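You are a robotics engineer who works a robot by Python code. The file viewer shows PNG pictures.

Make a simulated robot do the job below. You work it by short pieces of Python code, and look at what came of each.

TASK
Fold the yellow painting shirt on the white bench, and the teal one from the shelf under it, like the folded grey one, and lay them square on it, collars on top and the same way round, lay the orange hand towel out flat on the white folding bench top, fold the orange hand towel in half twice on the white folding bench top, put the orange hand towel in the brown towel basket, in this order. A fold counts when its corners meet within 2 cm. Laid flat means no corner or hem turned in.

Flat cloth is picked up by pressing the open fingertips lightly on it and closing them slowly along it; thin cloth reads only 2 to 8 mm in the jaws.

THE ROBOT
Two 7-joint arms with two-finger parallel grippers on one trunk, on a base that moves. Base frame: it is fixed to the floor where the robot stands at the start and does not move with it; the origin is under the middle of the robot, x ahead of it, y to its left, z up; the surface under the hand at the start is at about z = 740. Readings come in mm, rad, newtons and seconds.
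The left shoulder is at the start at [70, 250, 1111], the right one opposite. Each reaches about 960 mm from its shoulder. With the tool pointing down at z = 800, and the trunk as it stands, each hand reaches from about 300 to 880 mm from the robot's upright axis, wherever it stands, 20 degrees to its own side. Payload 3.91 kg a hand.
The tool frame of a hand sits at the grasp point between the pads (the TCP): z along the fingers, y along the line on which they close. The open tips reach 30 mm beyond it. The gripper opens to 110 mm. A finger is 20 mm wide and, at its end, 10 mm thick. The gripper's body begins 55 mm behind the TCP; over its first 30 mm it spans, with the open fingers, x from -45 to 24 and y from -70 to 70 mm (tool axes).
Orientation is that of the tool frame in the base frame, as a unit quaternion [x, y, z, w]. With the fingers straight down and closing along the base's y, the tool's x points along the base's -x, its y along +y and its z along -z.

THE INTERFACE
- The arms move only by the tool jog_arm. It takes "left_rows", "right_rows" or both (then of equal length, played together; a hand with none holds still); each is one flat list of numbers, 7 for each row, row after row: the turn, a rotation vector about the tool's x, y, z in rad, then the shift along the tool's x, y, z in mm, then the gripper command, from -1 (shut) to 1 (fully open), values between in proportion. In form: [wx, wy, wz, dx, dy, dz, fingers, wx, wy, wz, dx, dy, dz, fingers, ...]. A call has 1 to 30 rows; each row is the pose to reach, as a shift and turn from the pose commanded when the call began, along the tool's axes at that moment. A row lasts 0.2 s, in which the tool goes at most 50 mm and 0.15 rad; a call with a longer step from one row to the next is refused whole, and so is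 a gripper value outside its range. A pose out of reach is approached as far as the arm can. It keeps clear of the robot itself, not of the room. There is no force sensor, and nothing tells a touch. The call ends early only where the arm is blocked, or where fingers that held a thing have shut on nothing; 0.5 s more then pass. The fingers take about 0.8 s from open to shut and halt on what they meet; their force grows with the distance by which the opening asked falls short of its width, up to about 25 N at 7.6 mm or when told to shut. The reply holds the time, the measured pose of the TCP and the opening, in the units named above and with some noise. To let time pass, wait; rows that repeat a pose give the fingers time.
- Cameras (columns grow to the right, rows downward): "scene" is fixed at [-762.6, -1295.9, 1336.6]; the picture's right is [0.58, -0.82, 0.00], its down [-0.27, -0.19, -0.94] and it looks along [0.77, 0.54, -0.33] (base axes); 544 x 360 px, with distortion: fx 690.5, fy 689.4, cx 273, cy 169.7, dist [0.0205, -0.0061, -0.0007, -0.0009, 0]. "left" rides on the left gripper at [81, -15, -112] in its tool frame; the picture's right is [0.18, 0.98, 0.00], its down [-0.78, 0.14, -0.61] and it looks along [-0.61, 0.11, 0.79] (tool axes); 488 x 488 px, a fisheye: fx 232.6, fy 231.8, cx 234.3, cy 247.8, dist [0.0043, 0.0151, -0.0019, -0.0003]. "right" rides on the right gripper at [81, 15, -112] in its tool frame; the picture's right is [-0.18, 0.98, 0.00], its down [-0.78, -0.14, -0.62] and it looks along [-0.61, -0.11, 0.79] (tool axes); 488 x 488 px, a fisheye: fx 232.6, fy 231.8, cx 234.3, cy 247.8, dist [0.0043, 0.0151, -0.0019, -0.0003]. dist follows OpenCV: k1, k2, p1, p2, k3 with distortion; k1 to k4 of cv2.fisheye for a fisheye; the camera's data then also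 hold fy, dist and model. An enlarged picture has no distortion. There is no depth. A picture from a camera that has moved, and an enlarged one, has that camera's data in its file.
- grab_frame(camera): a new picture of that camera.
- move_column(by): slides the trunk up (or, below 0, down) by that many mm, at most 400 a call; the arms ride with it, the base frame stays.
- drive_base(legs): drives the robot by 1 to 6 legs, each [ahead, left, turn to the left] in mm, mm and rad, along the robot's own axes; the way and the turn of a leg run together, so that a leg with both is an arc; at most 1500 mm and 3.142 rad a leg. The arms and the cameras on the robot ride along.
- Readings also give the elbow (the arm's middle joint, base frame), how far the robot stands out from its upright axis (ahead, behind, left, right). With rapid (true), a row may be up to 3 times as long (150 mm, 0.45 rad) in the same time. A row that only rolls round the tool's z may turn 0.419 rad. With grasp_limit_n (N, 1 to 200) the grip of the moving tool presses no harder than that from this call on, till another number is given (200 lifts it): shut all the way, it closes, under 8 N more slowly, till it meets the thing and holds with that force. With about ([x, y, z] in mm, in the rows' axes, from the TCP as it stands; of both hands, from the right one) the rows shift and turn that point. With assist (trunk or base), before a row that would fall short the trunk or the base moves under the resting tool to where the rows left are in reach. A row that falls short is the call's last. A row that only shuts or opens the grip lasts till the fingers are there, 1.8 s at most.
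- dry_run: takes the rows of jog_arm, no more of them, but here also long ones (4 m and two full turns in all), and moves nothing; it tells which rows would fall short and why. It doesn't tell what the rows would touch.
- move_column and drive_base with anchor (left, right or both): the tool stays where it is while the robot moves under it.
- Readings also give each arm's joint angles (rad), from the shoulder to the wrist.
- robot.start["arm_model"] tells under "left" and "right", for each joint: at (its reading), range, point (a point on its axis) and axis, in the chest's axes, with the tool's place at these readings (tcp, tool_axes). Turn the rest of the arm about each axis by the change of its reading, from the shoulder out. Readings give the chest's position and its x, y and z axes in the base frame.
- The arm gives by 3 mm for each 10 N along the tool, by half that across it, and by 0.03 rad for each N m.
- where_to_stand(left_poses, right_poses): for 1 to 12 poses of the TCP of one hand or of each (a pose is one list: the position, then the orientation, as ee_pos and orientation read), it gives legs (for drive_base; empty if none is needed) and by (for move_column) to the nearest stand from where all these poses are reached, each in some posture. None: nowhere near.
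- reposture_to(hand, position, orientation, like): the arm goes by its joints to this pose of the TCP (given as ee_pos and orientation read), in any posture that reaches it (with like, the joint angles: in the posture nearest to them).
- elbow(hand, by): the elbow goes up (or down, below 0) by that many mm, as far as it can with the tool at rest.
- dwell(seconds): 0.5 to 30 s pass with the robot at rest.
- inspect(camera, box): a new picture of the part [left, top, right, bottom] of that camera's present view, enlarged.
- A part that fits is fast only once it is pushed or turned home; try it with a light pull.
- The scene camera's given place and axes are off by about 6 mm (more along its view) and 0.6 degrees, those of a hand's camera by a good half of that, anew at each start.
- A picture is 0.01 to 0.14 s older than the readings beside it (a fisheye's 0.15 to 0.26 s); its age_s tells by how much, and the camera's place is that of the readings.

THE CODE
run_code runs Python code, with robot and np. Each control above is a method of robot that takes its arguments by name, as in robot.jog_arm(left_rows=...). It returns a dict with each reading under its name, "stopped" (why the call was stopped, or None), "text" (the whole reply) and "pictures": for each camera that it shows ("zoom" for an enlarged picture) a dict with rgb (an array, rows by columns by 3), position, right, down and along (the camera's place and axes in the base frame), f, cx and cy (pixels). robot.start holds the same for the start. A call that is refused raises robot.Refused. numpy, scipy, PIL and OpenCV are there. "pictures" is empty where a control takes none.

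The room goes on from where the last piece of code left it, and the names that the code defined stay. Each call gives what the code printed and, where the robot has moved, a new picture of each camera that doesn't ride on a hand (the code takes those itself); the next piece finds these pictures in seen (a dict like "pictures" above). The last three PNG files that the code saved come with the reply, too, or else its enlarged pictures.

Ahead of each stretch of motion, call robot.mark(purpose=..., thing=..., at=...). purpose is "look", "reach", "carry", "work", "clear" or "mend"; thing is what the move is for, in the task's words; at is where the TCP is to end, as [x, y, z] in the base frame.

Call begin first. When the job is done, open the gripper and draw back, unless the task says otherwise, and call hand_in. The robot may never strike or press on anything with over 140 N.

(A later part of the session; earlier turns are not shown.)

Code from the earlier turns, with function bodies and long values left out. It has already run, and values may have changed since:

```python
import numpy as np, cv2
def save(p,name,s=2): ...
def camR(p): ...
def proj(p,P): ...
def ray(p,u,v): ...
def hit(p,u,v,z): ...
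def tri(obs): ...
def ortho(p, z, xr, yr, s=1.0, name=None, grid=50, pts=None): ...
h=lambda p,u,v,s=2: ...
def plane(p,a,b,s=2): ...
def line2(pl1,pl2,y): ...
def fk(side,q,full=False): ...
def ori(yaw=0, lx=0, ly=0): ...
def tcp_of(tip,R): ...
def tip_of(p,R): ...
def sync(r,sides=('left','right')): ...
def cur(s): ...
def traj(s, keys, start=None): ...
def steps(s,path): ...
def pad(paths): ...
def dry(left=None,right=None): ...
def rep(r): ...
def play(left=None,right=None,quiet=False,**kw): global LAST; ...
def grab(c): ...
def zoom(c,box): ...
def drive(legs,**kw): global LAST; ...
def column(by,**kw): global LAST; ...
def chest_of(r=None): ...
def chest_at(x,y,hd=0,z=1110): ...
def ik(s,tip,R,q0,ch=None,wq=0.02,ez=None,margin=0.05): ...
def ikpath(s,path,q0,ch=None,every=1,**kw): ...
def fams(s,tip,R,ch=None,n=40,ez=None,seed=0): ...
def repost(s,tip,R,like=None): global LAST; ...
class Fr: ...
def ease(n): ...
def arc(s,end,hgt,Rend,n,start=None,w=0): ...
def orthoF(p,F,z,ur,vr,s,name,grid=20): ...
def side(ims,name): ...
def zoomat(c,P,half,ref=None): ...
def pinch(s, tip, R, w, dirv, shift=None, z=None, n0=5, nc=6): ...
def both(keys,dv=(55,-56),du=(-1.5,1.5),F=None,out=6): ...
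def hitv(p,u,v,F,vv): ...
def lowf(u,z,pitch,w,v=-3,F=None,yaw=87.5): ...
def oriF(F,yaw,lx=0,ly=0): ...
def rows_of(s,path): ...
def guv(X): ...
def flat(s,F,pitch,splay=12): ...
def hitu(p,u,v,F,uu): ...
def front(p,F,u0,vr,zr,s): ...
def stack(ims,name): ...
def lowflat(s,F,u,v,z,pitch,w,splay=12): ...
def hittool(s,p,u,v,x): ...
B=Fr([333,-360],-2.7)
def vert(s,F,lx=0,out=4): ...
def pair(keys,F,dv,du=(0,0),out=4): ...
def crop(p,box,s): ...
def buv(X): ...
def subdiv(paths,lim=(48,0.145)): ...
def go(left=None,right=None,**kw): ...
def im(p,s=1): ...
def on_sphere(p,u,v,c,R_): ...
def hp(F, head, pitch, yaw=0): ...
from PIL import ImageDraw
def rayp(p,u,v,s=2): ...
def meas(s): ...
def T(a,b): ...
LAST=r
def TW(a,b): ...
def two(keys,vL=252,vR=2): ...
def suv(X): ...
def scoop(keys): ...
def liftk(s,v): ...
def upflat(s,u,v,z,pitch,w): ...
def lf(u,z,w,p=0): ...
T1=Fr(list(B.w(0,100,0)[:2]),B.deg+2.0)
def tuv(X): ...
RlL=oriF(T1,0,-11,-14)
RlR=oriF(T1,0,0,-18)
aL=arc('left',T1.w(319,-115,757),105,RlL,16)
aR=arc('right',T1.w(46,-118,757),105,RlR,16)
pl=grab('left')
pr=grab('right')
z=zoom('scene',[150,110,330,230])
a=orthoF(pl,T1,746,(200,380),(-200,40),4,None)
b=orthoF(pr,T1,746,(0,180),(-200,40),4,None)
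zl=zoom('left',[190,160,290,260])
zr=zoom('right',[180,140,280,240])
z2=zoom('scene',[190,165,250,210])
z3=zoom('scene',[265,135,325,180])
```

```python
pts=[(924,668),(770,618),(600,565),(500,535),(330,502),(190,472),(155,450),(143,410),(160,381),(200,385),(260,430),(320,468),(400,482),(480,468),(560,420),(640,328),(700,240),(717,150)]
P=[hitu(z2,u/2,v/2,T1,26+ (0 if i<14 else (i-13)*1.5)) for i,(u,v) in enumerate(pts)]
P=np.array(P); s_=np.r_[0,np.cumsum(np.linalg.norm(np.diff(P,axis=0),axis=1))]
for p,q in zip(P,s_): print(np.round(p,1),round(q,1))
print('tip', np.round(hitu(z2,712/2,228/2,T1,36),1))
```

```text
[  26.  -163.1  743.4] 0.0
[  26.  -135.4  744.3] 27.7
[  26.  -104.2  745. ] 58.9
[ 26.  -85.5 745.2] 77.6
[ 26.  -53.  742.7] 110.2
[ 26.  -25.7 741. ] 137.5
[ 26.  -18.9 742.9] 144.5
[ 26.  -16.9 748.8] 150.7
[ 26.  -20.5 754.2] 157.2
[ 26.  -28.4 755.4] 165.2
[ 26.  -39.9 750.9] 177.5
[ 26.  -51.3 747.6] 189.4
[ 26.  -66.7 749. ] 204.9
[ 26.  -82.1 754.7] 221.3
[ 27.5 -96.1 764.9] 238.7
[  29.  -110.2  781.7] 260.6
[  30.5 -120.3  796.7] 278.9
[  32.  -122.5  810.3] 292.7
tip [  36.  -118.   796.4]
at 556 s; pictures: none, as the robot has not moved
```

```python
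c=hit(z3,884/2,560/2,746); print(np.round(tuv(c),1))
tipS=hitu(z3,665/2,268/2,T1,305); print('tip',tipS)
for uu in (312,320):
    P=np.array([hitu(z3,u/2,v/2,T1,uu) for u,v in [(884,560),(583,500),(560,508),(615,475),(655,420),(678,340),(690,275)]]); print(np.round(P,1))
# bite in left jaws
for (u,v) in [(342,630),(435,400),(495,300),(470,290)]:
    r_=ray(zl,u/1.6,v/1.6); o=np.array(zl['position']); tp,Rr,_=meas('left'); n=Rr.apply([0,1,0]); t=n@(tp-o)/(n@r_); print((u,v),np.round(Rr.inv().apply(o+t*r_-tp),1))
```

```text
[ 321.5 -165.8  746. ]
tip [ 305.         -133.7586469   793.49202471]
[[ 312.  -171.7  750. ]
 [ 312.  -113.9  748.2]
 [ 312.  -109.4  745.9]
 [ 312.  -120.1  753.8]
 [ 312.  -127.7  764.7]
 [ 312.  -131.9  779.1]
 [ 312.  -134.   790.5]]
[[ 320.  -166.7  746.6]
 [ 320.  -108.6  744.9]
 [ 320.  -104.1  742.6]
 [ 320.  -114.8  750.5]
 [ 320.  -122.4  761.4]
 [ 320.  -126.6  775.9]
 [ 320.  -128.7  787.4]]
(342, 630) [  2.2  -0.  -33.1]
(435, 400) [ 33.6  -0.  -52.3]
(495, 300) [ 45.6  -0.  -63.8]
(470, 290) [ 42.2  -0.  -55.4]
at 556 s; pictures: none, as the robot has not moved
```

```python
robot.mark(purpose='mend',thing='orange hand towel first fold',at=[float(x) for x in tcp_of(T1.w(320,-12,846),aL[8][1])])
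L=traj('left',[(1,T1.w(319,-95,812),aL[12][1],0),(1,T1.w(319,-75,828),aL[11][1],0),(1,T1.w(320,-48,841),aL[10][1],0),(1,T1.w(320,-24,846),aL[9][1],0),(1,T1.w(320,-12,846),aL[9][1],0)])
R=traj('right',[(1,T1.w(46,-98,812),aR[12][1],0),(1,T1.w(46,-79,828),aR[11][1],0),(1,T1.w(46,-54,841),aR[10][1],0),(1,T1.w(46,-33,847),aR[9][1],0),(1,T1.w(46,-22,848),aR[9][1],0)])
r=go(L,R)
pl=grab('left'); pr=grab('right')
side([im(pl,2),im(pr,2)],'a.png'); 
z=zoom('scene',[170,120,330,220]); save(z,'b.png',2)
a=orthoF(pl,T1,746,(200,380),(-180,60),4,None); b=orthoF(pr,T1,746,(0,180),(-180,60),4,None); side([a,b],'c.png')
```

```text
rows 5 {'left': [30.713, 0.03], 'right': [29.018, 0.031]}
every row is in reach
left tip [ 658.  -275.9  846.5] err [0.5 0.2 0.5] rot err 0.003 w 4.5 q [ 1.46  0.07 -1.5   1.07  1.26 -1.61  0.97] elb [ 405.   -4. 1068.]
right tip [ 383.1 -282.7  848.2] err [-0.4 -0.   0.2] rot err 0.004 w 4.5 q [ 1.29  0.5  -1.4   2.1   1.37 -1.55  1.58] elb [ 358. -687. 1016.]
t 557.7 base [-59.9, -266.0, 0.0] chest [-56.3, -264.5, 1111.0] stopped None
at 558 s; pictures: scene, a.png, b.png, c.png
```

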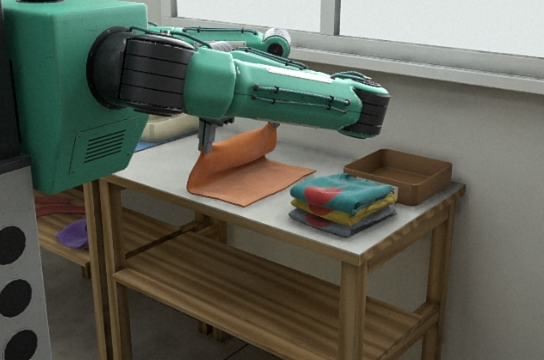

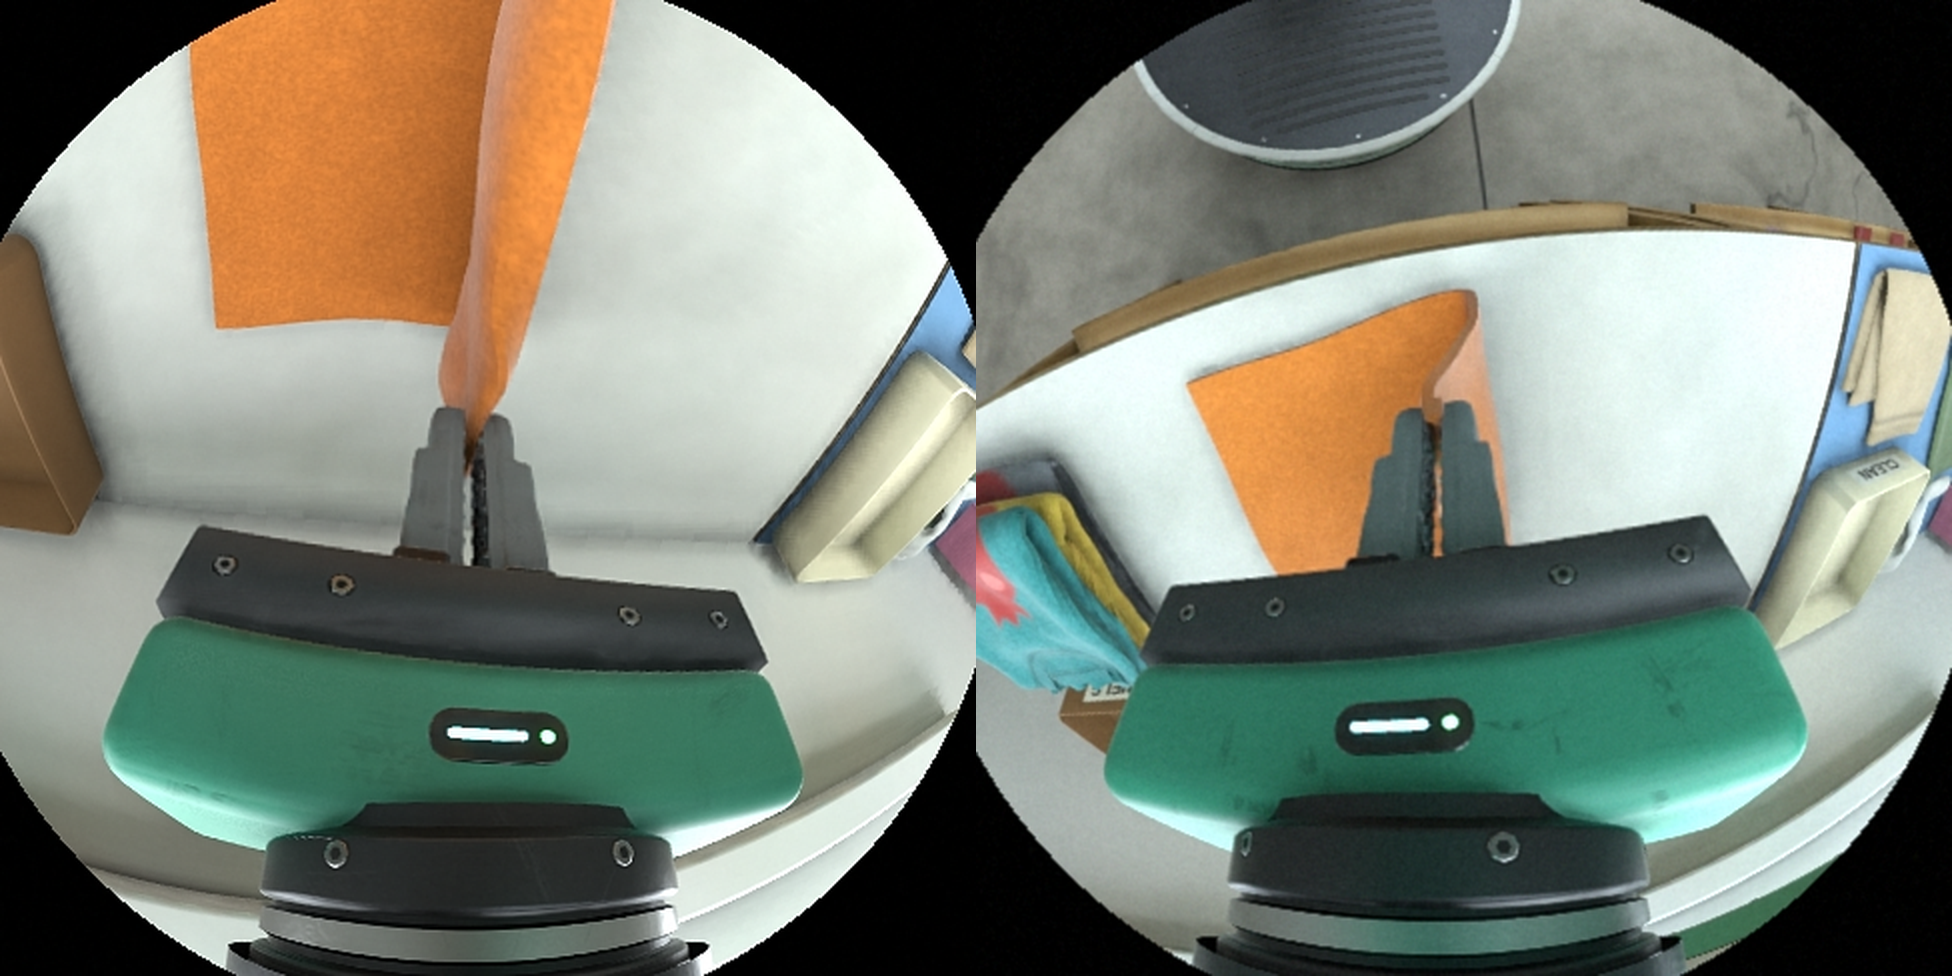

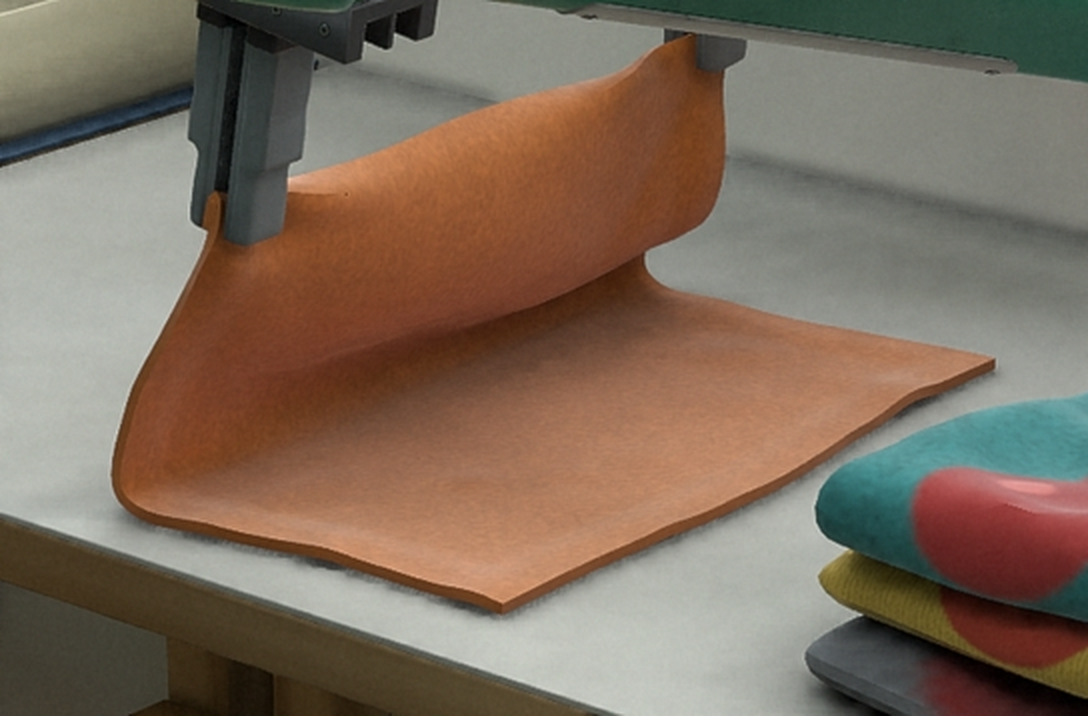

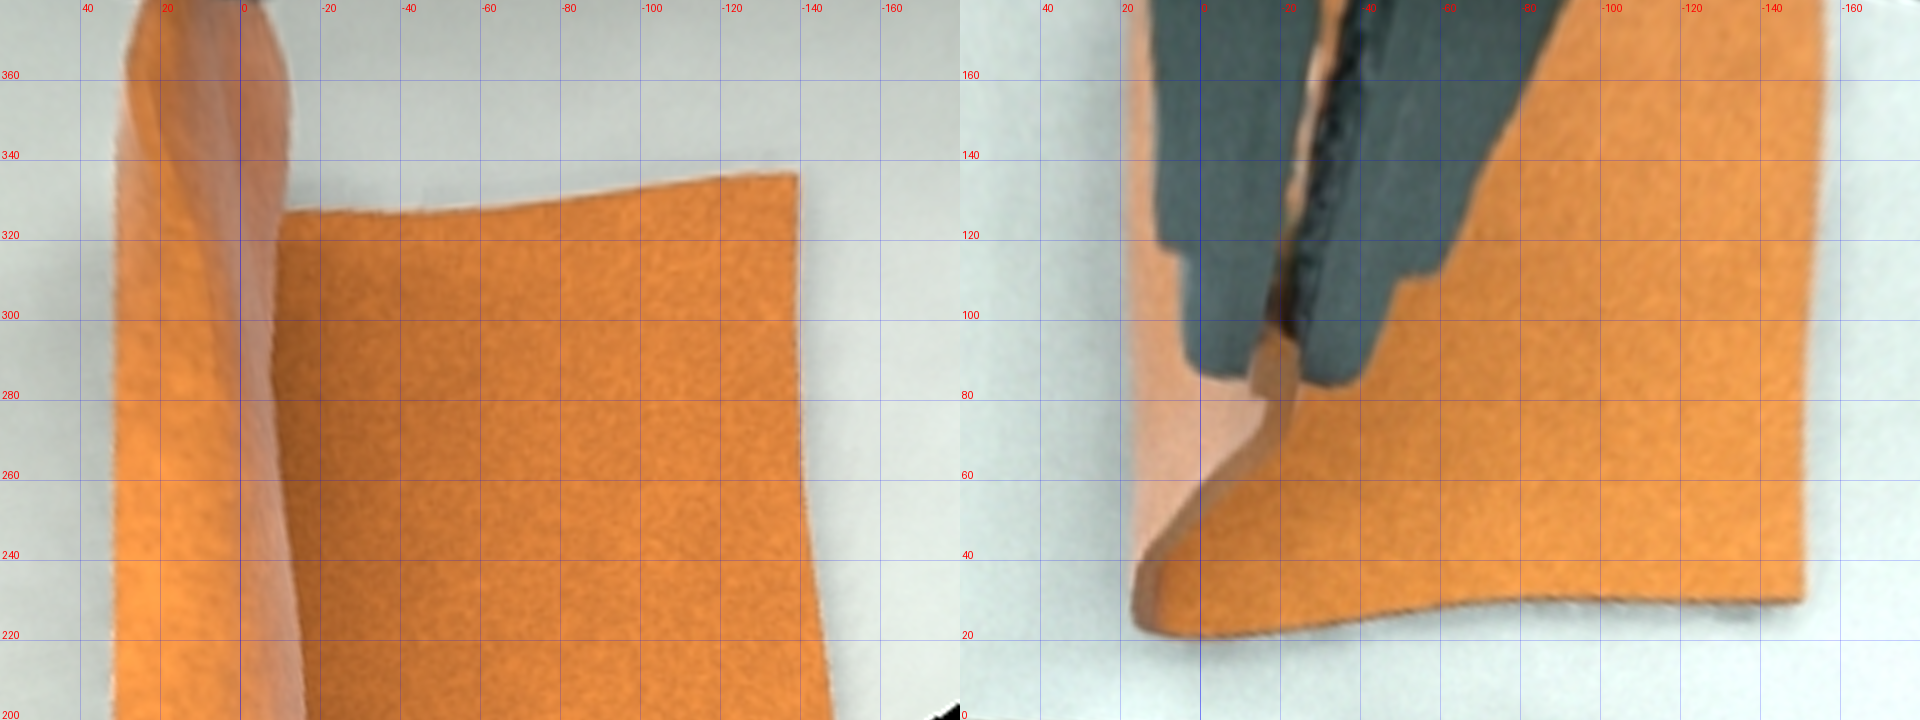

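```python
robot.mark(purpose='work',thing='orange hand towel first fold',at=[float(x) for x in tcp_of(T1.w(321,-108,757),RlL)])
L=traj('left',[(1,T1.w(320,-22,843),aL[9][1],0),(1,T1.w(321,-40,837),aL[10][1],0),(1,T1.w(321,-60,826),aL[11][1],0),(1,T1.w(321,-77,812),aL[12][1],0),(1,T1.w(321,-89,797),aL[13][1],0),(1,T1.w(321,-97,783),aL[14][1],0)])
R=traj('right',[(1,T1.w(46,-32,846),aR[9][1],0),(1,T1.w(46,-50,840),aR[10][1],0),(1,T1.w(46,-70,829),aR[11][1],0),(1,T1.w(46,-87,814),aR[12][1],0),(1,T1.w(46,-99,798),aR[13][1],0),(1,T1.w(46,-107,783),aR[14][1],0)])
r=go(L,R)
def look1(vr=(-180,60)):
    global pl,pr,z
    pl=grab('left'); pr=grab('right')
    side([im(pl,2),im(pr,2)],'a.png'); 
    z=zoom('scene',[180,130,330,220]); save(z,'b.png',2)
    a=orthoF(pl,T1,748,(200,380),vr,4,None); b=orthoF(pr,T1,748,(0,180),vr,4,None); side([a,b],'c.png')
look1()
```

```text
rows 6 {'left': [23.535, 0.03], 'right': [23.66, 0.031]}
every row is in reach
left tip [ 658.  -361.6  782.8] err [ 0.5 -0.6 -0.2] rot err 0.005 w 4.5 q [ 1.39 -0.22 -1.58  0.74  1.13 -1.54  0.97] elb [ 387. -120. 1040.]
right tip [ 381.8 -367.8  782.6] err [-0.6 -0.2 -0.4] rot err 0.005 w 4.5 q [ 1.12  0.8  -1.4   2.17  1.29 -1.33  1.34] elb [ 275. -787.  986.]
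t 559.5 base [-59.9, -266.0, 0.0] chest [-56.5, -265.5, 1111.1] stopped None
at 559 s; pictures: scene, a.png, b.png, c.png
```

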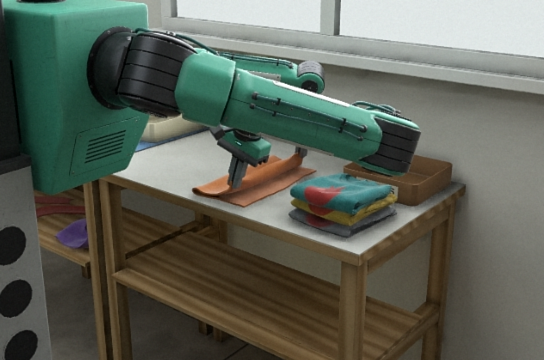

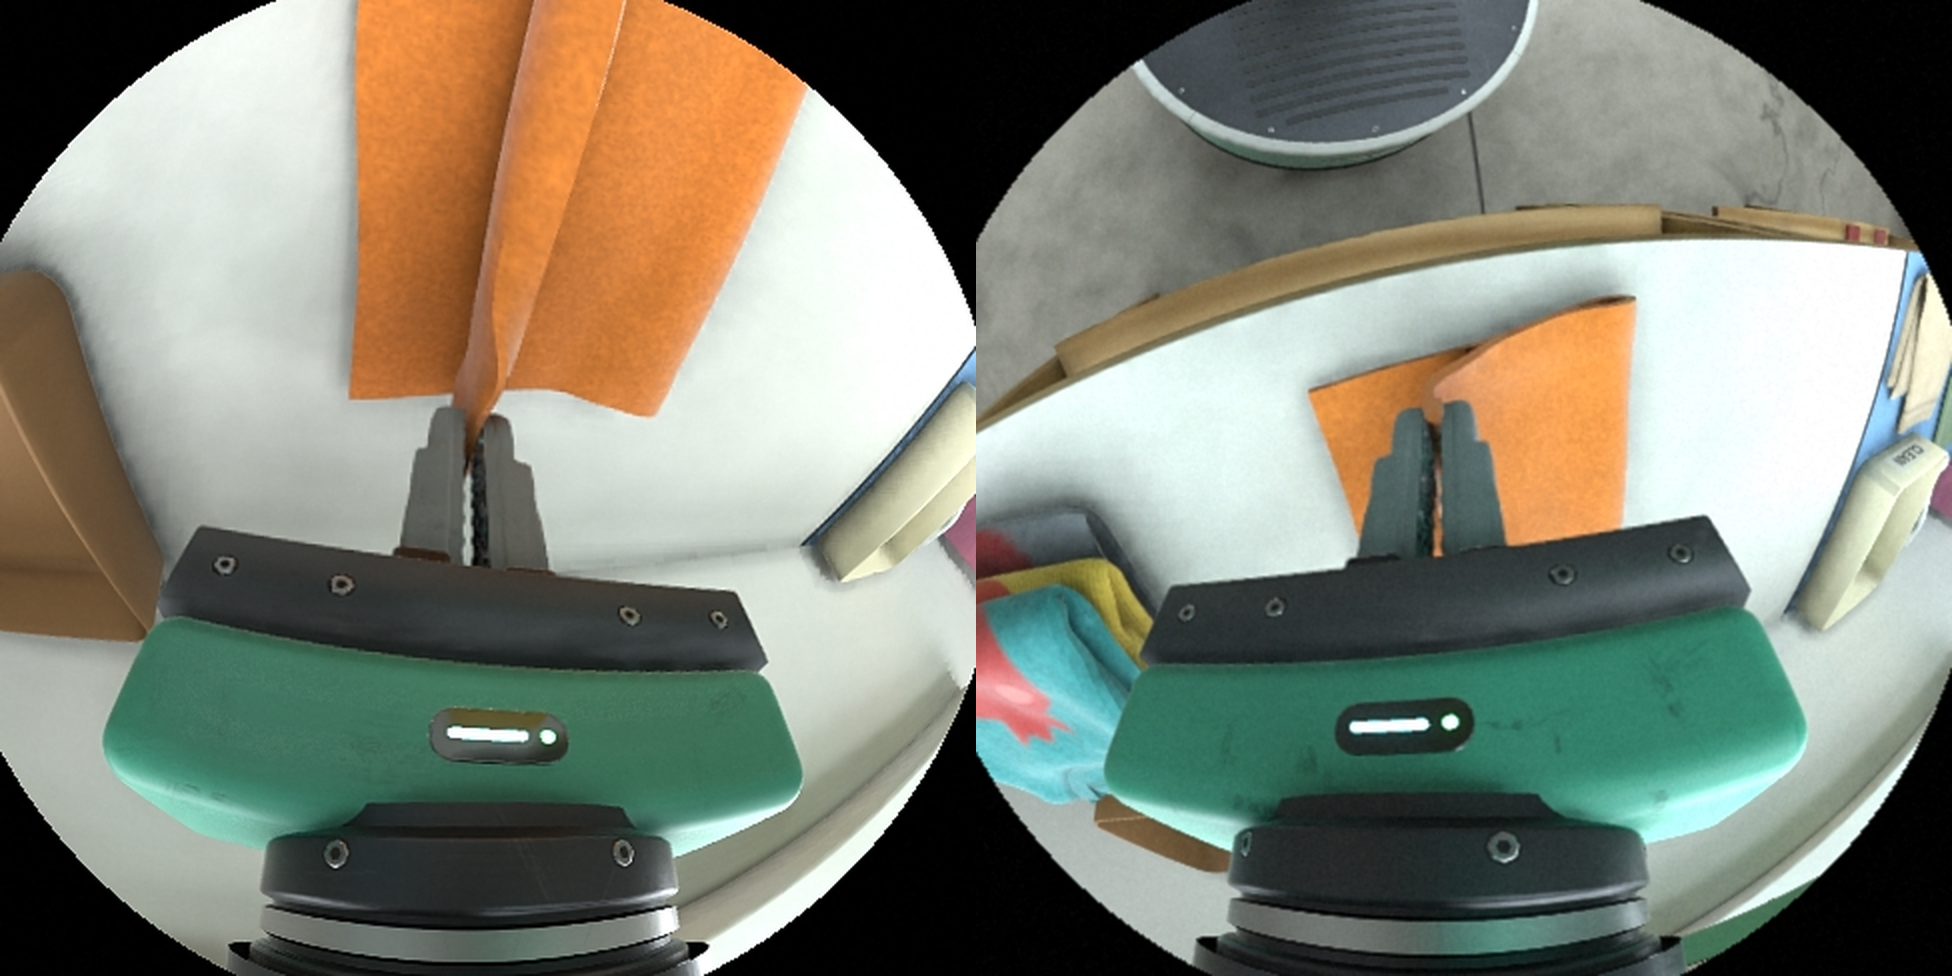

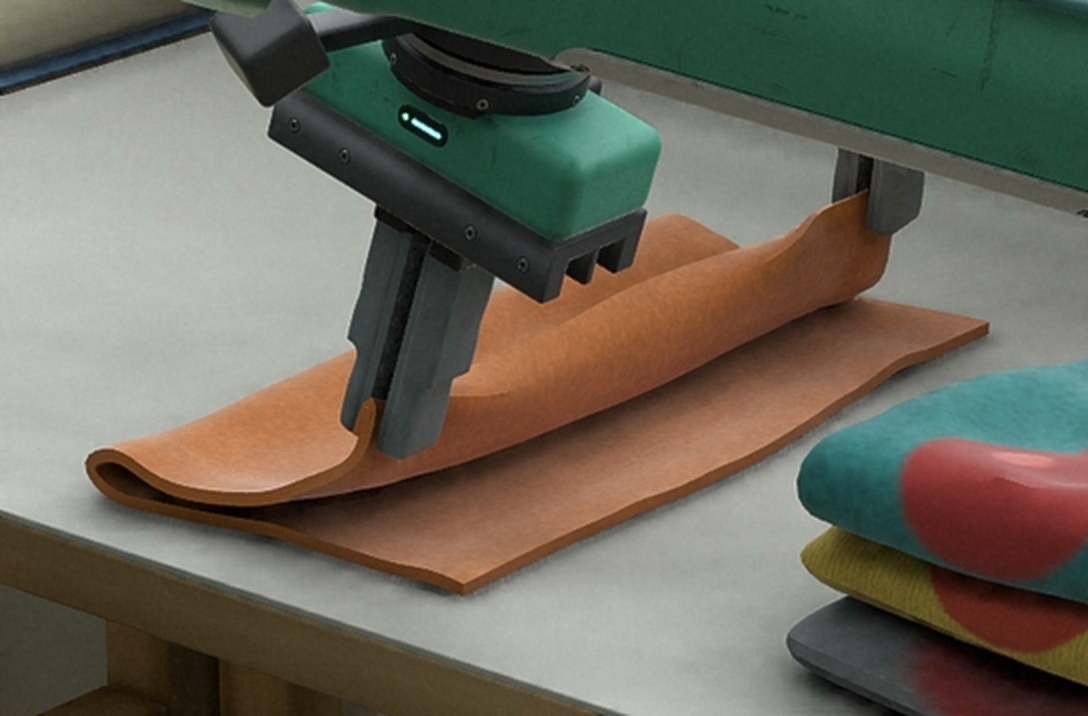

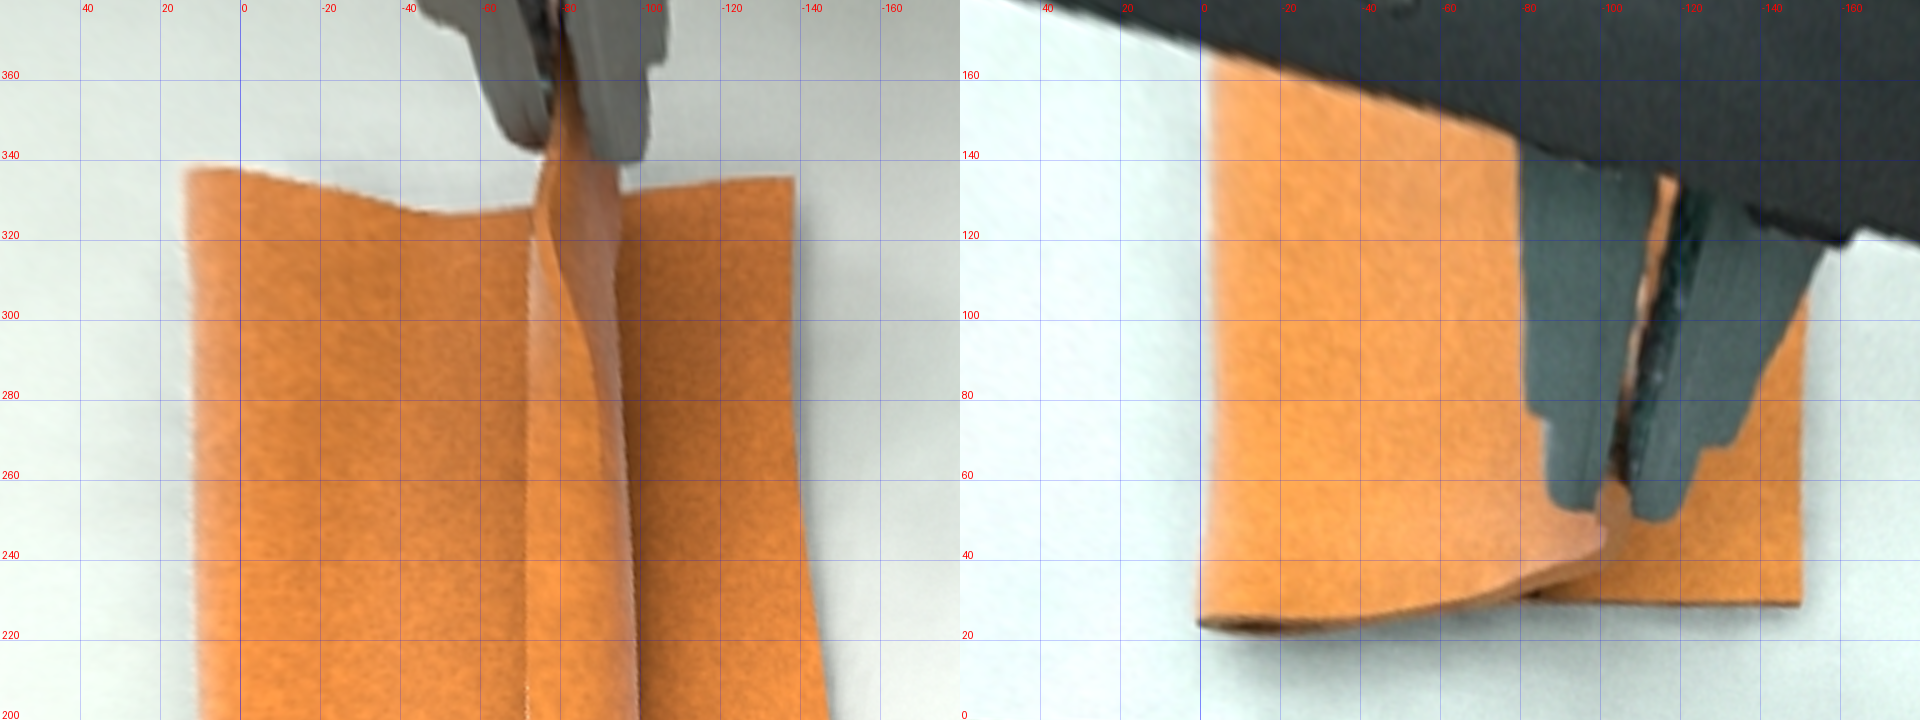

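```python
L=traj('left',[(1,T1.w(321,-103,770),RlL,0),(1,T1.w(321,-109,759),RlL,0),(2,T1.w(321,-110,758),RlL,20)])
R=traj('right',[(1,T1.w(46,-112,770),RlR,0),(1,T1.w(46,-117,759),RlR,0),(2,T1.w(46,-118,758),RlR,20)])
L+=traj('left',[(2,T1.w(321,-128,757),oriF(T1,0,-11,-6),22),(2,T1.w(321,-152,757),oriF(T1,0,-11,0),22),(2,T1.w(318,-158,800),oriF(T1,0,-12,2),22)],start=L[-1])
R+=traj('right',[(2,T1.w(44,-137,757),oriF(T1,0,0,-8),22),(2,T1.w(44,-163,757),oriF(T1,0,0,0),22),(2,T1.w(50,-168,800),oriF(T1,0,0,0),22)],start=R[-1])
robot.mark(purpose='work',thing='orange hand towel first fold',at=[float(x) for x in tcp_of(*L[-3][:2])])
r=go(L,R)
look1((-200,40))
```

```text
rows 10 {'left': [21.832, 0.07], 'right': [22.0, 0.087]}
every row is in reach
left tip [ 654.1 -421.7  799.8] err [ 0.3  0.3 -0.2] rot err 0.005 w 20.4 q [ 1.37 -0.2  -1.48  0.81  1.18 -1.38  1.01] elb [ 389. -111. 1037.]
right tip [ 385.2 -428.9  800.2] err [-0.4 -0.2  0.2] rot err 0.008 w 22.5 q [ 1.23  0.81 -1.45  2.19  1.3  -1.59  1.38] elb [ 286. -787. 1017.]
t 562.2 base [-59.9, -266.0, 0.0] chest [-56.5, -265.2, 1111.0] stopped None
at 562 s; pictures: scene, a.png, b.png, c.png
```

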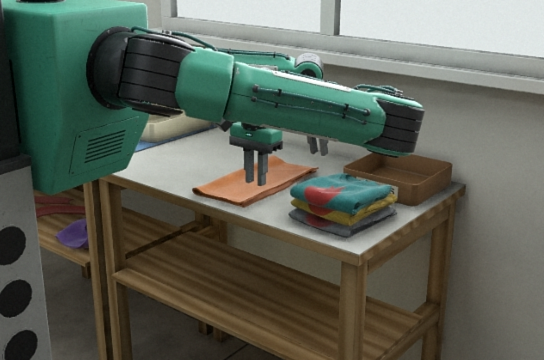

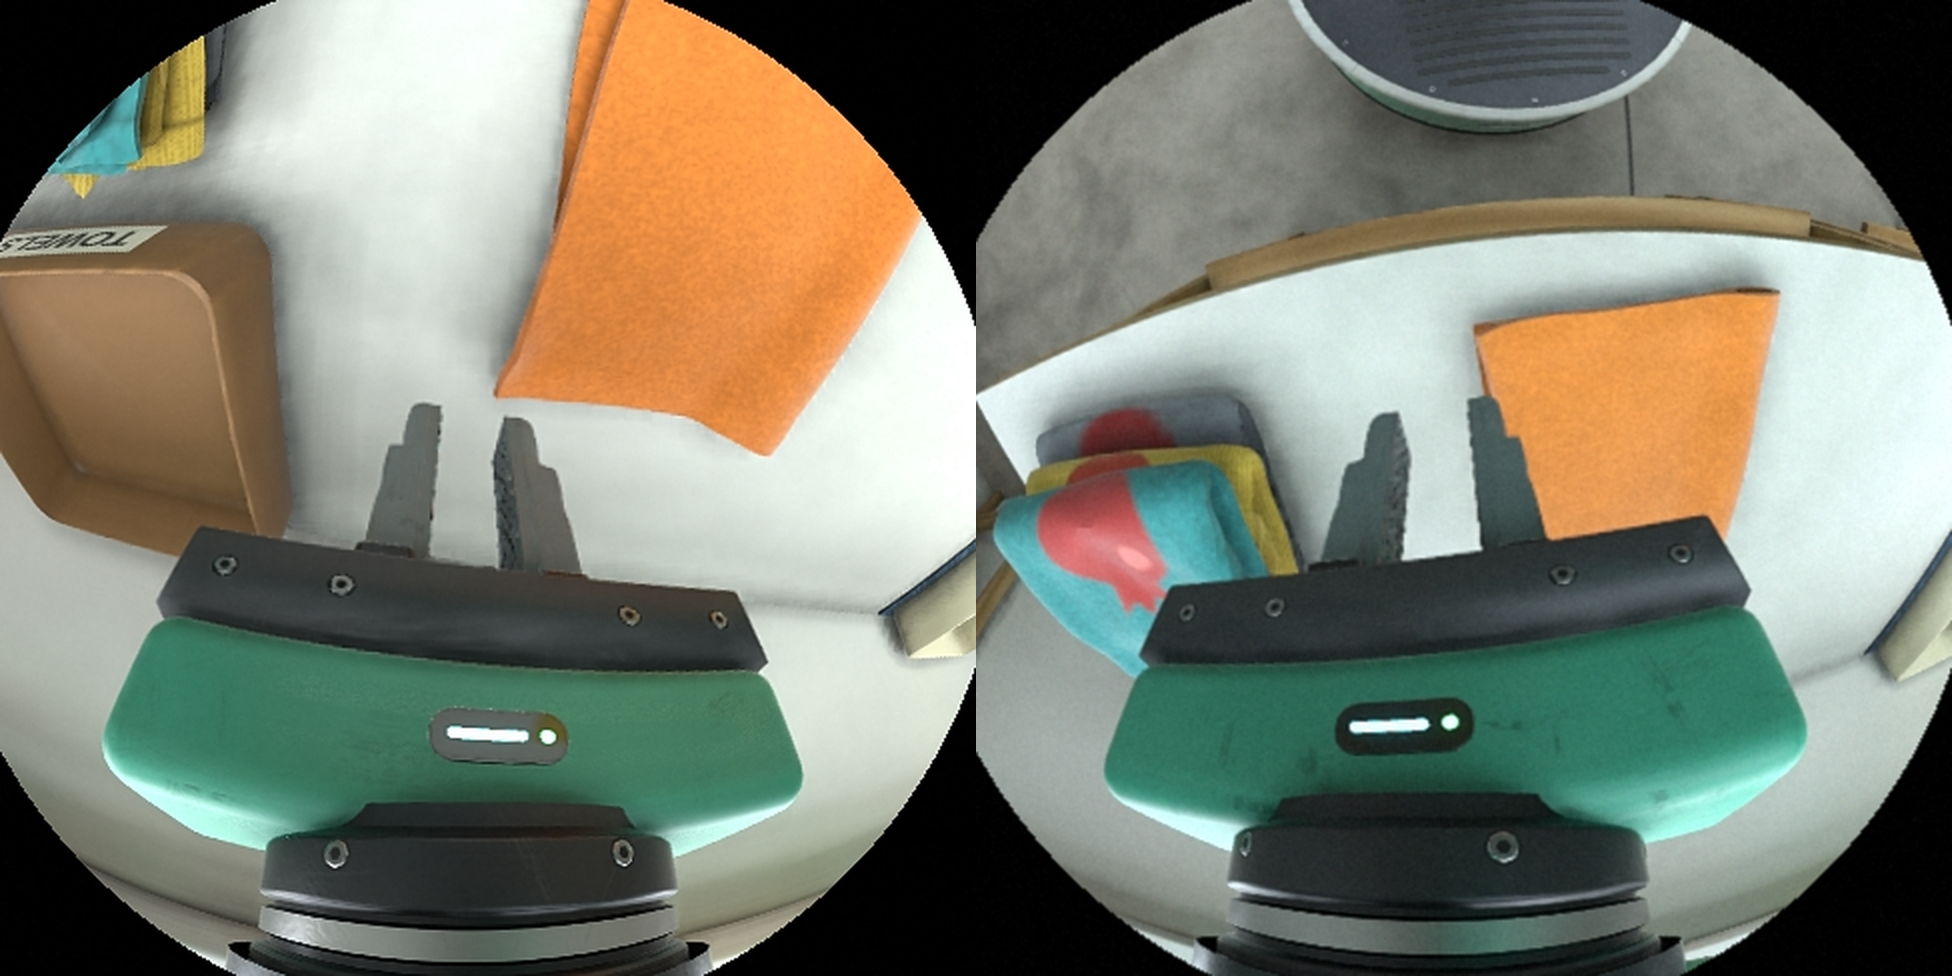

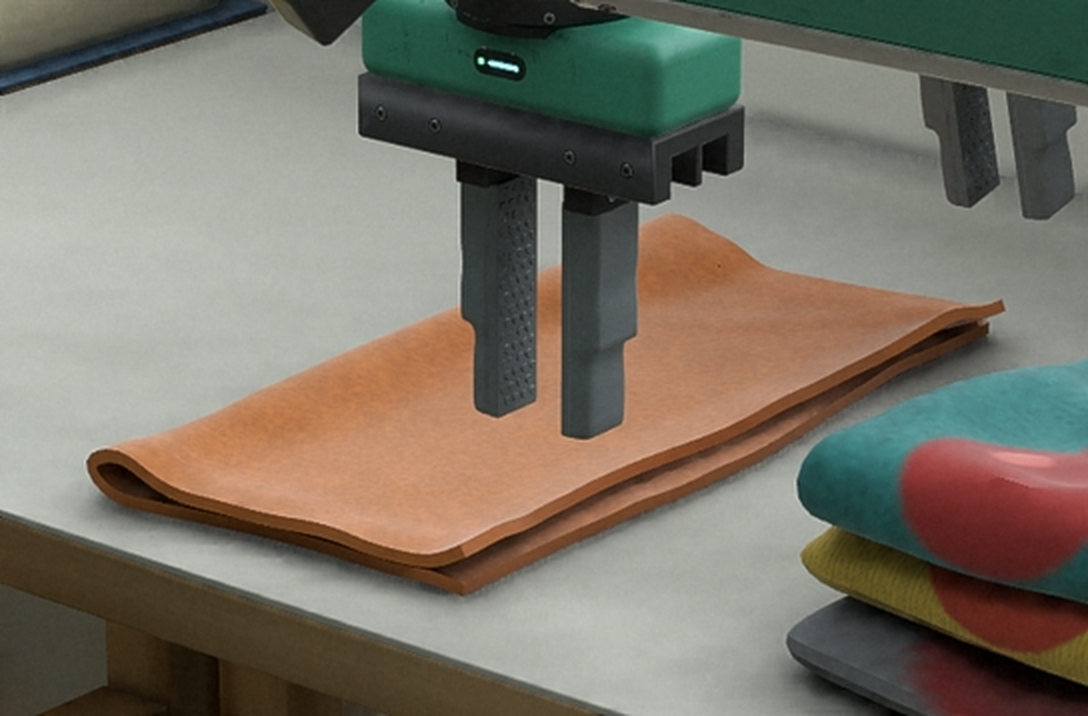

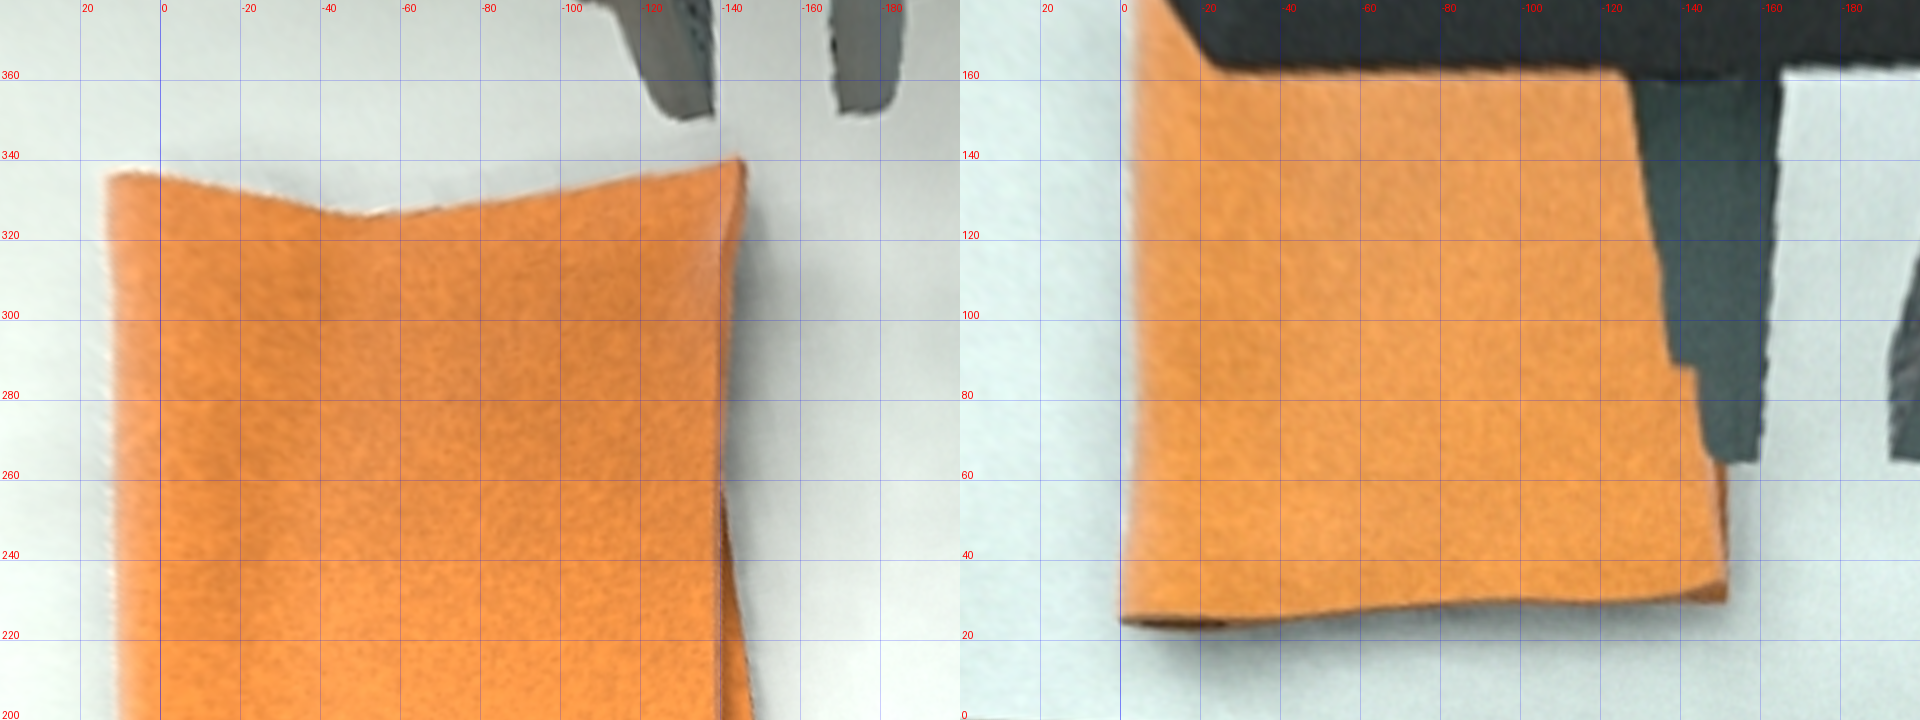

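```python
zl=zoom('left',[225,160,405,240]); zr=zoom('right',[235,125,415,205]); zs=zoom('scene',[262,145,322,185])
save(zl,'a.png',2); save(zr,'b.png',2); save(zs,'c.png',2)
import inspect as _i
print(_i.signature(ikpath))
print(LAST['left_joint angles'],LAST['right_joint angles'])
print([j['range'] for j in robot.start['arm_model']['left']['joints']] if 'joints' in robot.start['arm_model']['left'] else robot.start['arm_model']['left'])
```

```text
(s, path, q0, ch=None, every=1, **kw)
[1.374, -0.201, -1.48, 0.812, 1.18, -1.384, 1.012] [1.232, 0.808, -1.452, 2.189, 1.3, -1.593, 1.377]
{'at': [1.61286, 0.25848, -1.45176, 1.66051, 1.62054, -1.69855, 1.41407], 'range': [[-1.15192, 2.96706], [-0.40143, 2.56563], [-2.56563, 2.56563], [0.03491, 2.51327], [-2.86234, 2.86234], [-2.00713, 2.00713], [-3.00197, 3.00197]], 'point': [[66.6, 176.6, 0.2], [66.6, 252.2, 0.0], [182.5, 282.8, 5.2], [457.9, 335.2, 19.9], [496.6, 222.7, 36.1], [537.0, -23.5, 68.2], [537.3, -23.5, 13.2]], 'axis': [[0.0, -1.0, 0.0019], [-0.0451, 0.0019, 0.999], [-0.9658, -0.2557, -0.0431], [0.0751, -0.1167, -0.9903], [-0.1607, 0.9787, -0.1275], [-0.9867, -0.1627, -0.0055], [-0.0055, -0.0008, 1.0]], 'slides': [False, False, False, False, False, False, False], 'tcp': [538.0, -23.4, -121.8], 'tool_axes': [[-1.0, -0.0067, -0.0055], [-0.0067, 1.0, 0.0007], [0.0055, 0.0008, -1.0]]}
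at 562 s; pictures: a.png, b.png, c.png
```

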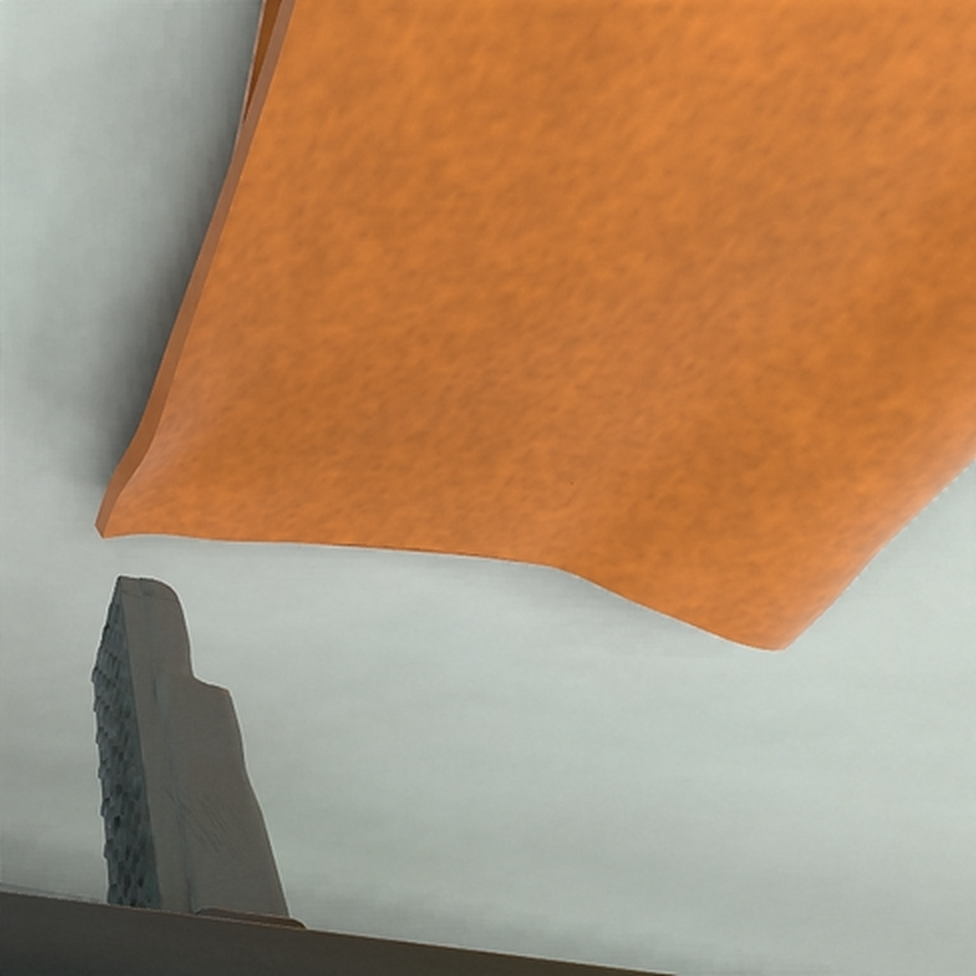

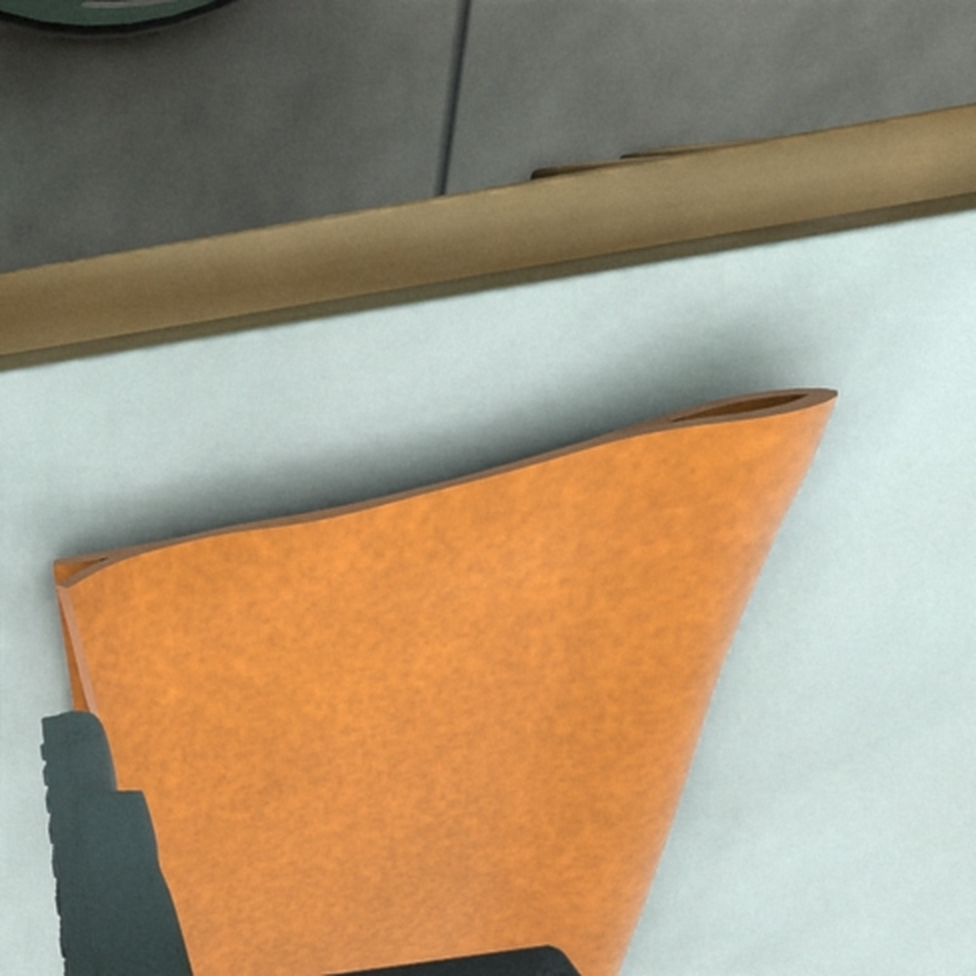

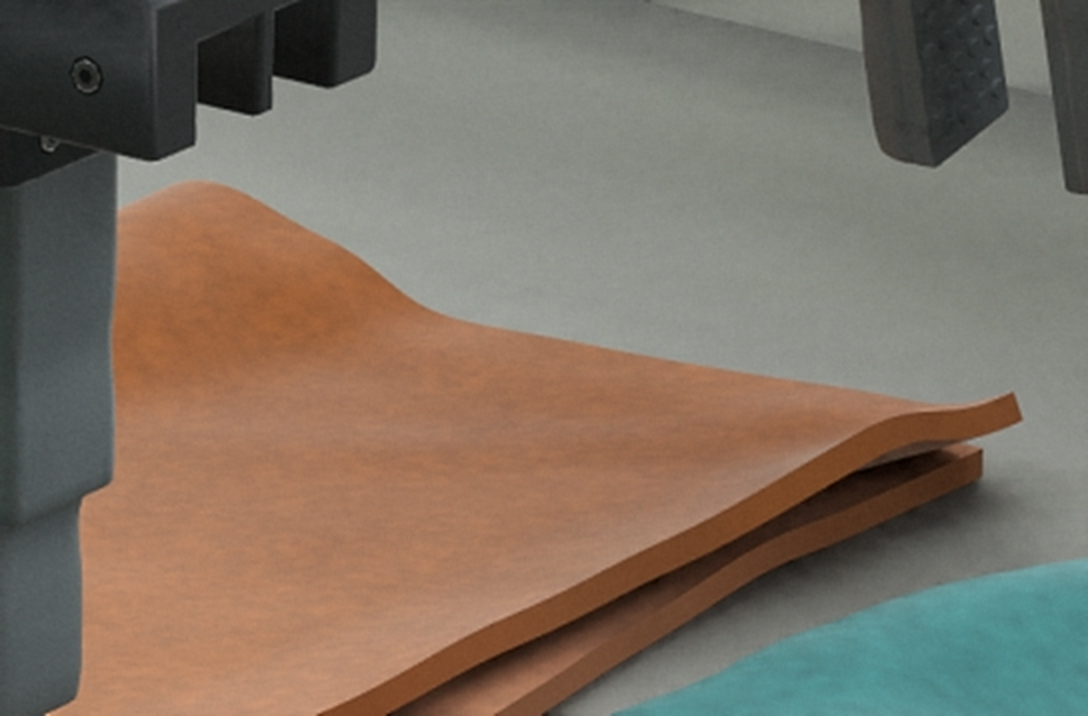

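```python
vL2,vR2=-10,-126
def appr():
    L=traj('left',[(5,T1.w(305,-70,815),oriF(T1,-40,-4,4),28),(6,T1.w(317,vL2,785),vert('left',T1,9,5),34)])
    R=traj('right',[(5,T1.w(170,-160,825),oriF(T1,40,3,-3),28),(6,T1.w(324,vR2,785),vert('right',T1,9,5),34)])
    return L,R
L,R=appr()
d=dry(L,R)
def rest(L,R,lx):
    pL=traj('left',[(1,T1.w(306,vL2,745),None,9)],start=L[-1]); pR=traj('right',[(1,T1.w(313,vR2,745),None,9)],start=R[-1])
    aL=arc('left',T1.w(58,vL2-6,768),100,vert('left',T1,lx,5),14,start=pL[-1]); aR=arc('right',T1.w(62,vR2-6,768),100,vert('right',T1,lx,5),14,start=pR[-1])
    return pL+aL,pR+aR
for lx in (-20,-35,-45):
    a,b=rest(L,R,lx); print(lx); d=dry(L+a,R+b)
```

```text
rows 11 {'left': [23.806, 0.149], 'right': [36.315, 0.146]}
every row is in reach
-20
rows 26 {'left': [41.485, 0.149], 'right': [41.485, 0.146]}
every row is in reach
-35
rows 26 {'left': [41.485, 0.149], 'right': [41.485, 0.146]}
every row is in reach
-45
rows 26 {'left': [41.485, 0.149], 'right': [41.485, 0.146]}
every row is in reach
at 562 s; pictures: scene
```

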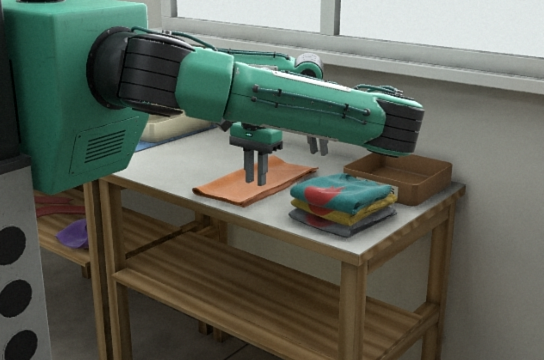

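```python
zs=zoom('scene',[200,30,400,165]); 
I=im(zs,2); D=ImageDraw.Draw(I)
tp,Rr,_=meas('left')
for k in (0,220,275):
    P=tp-Rr.apply([0,0,k]); q=proj(zs,P)*2; D.ellipse([q[0]-4,q[1]-4,q[0]+4,q[1]+4],fill=(255,0,0)); print(k,np.round(P),np.round(q))
P=tp-Rr.apply([0,0,220]); q=proj(zs,P+np.array(zs['right'])*50)*2; print('50mm',q)
for zz in (998,1025):
    a=proj(zs,B.w(425,-200,zz))*2; b=proj(zs,B.w(425,400,zz))*2; D.line([tuple(a),tuple(b)],fill=(0,0,255))
I.save('a.png')
```

```text
0 [ 654. -422.  800.] [616. 636.]
220 [ 609. -413. 1015.] [554. 201.]
275 [ 597. -410. 1069.] [537.  84.]
50mm [665.56278284 201.41405152]
at 562 s; pictures: a.png
```

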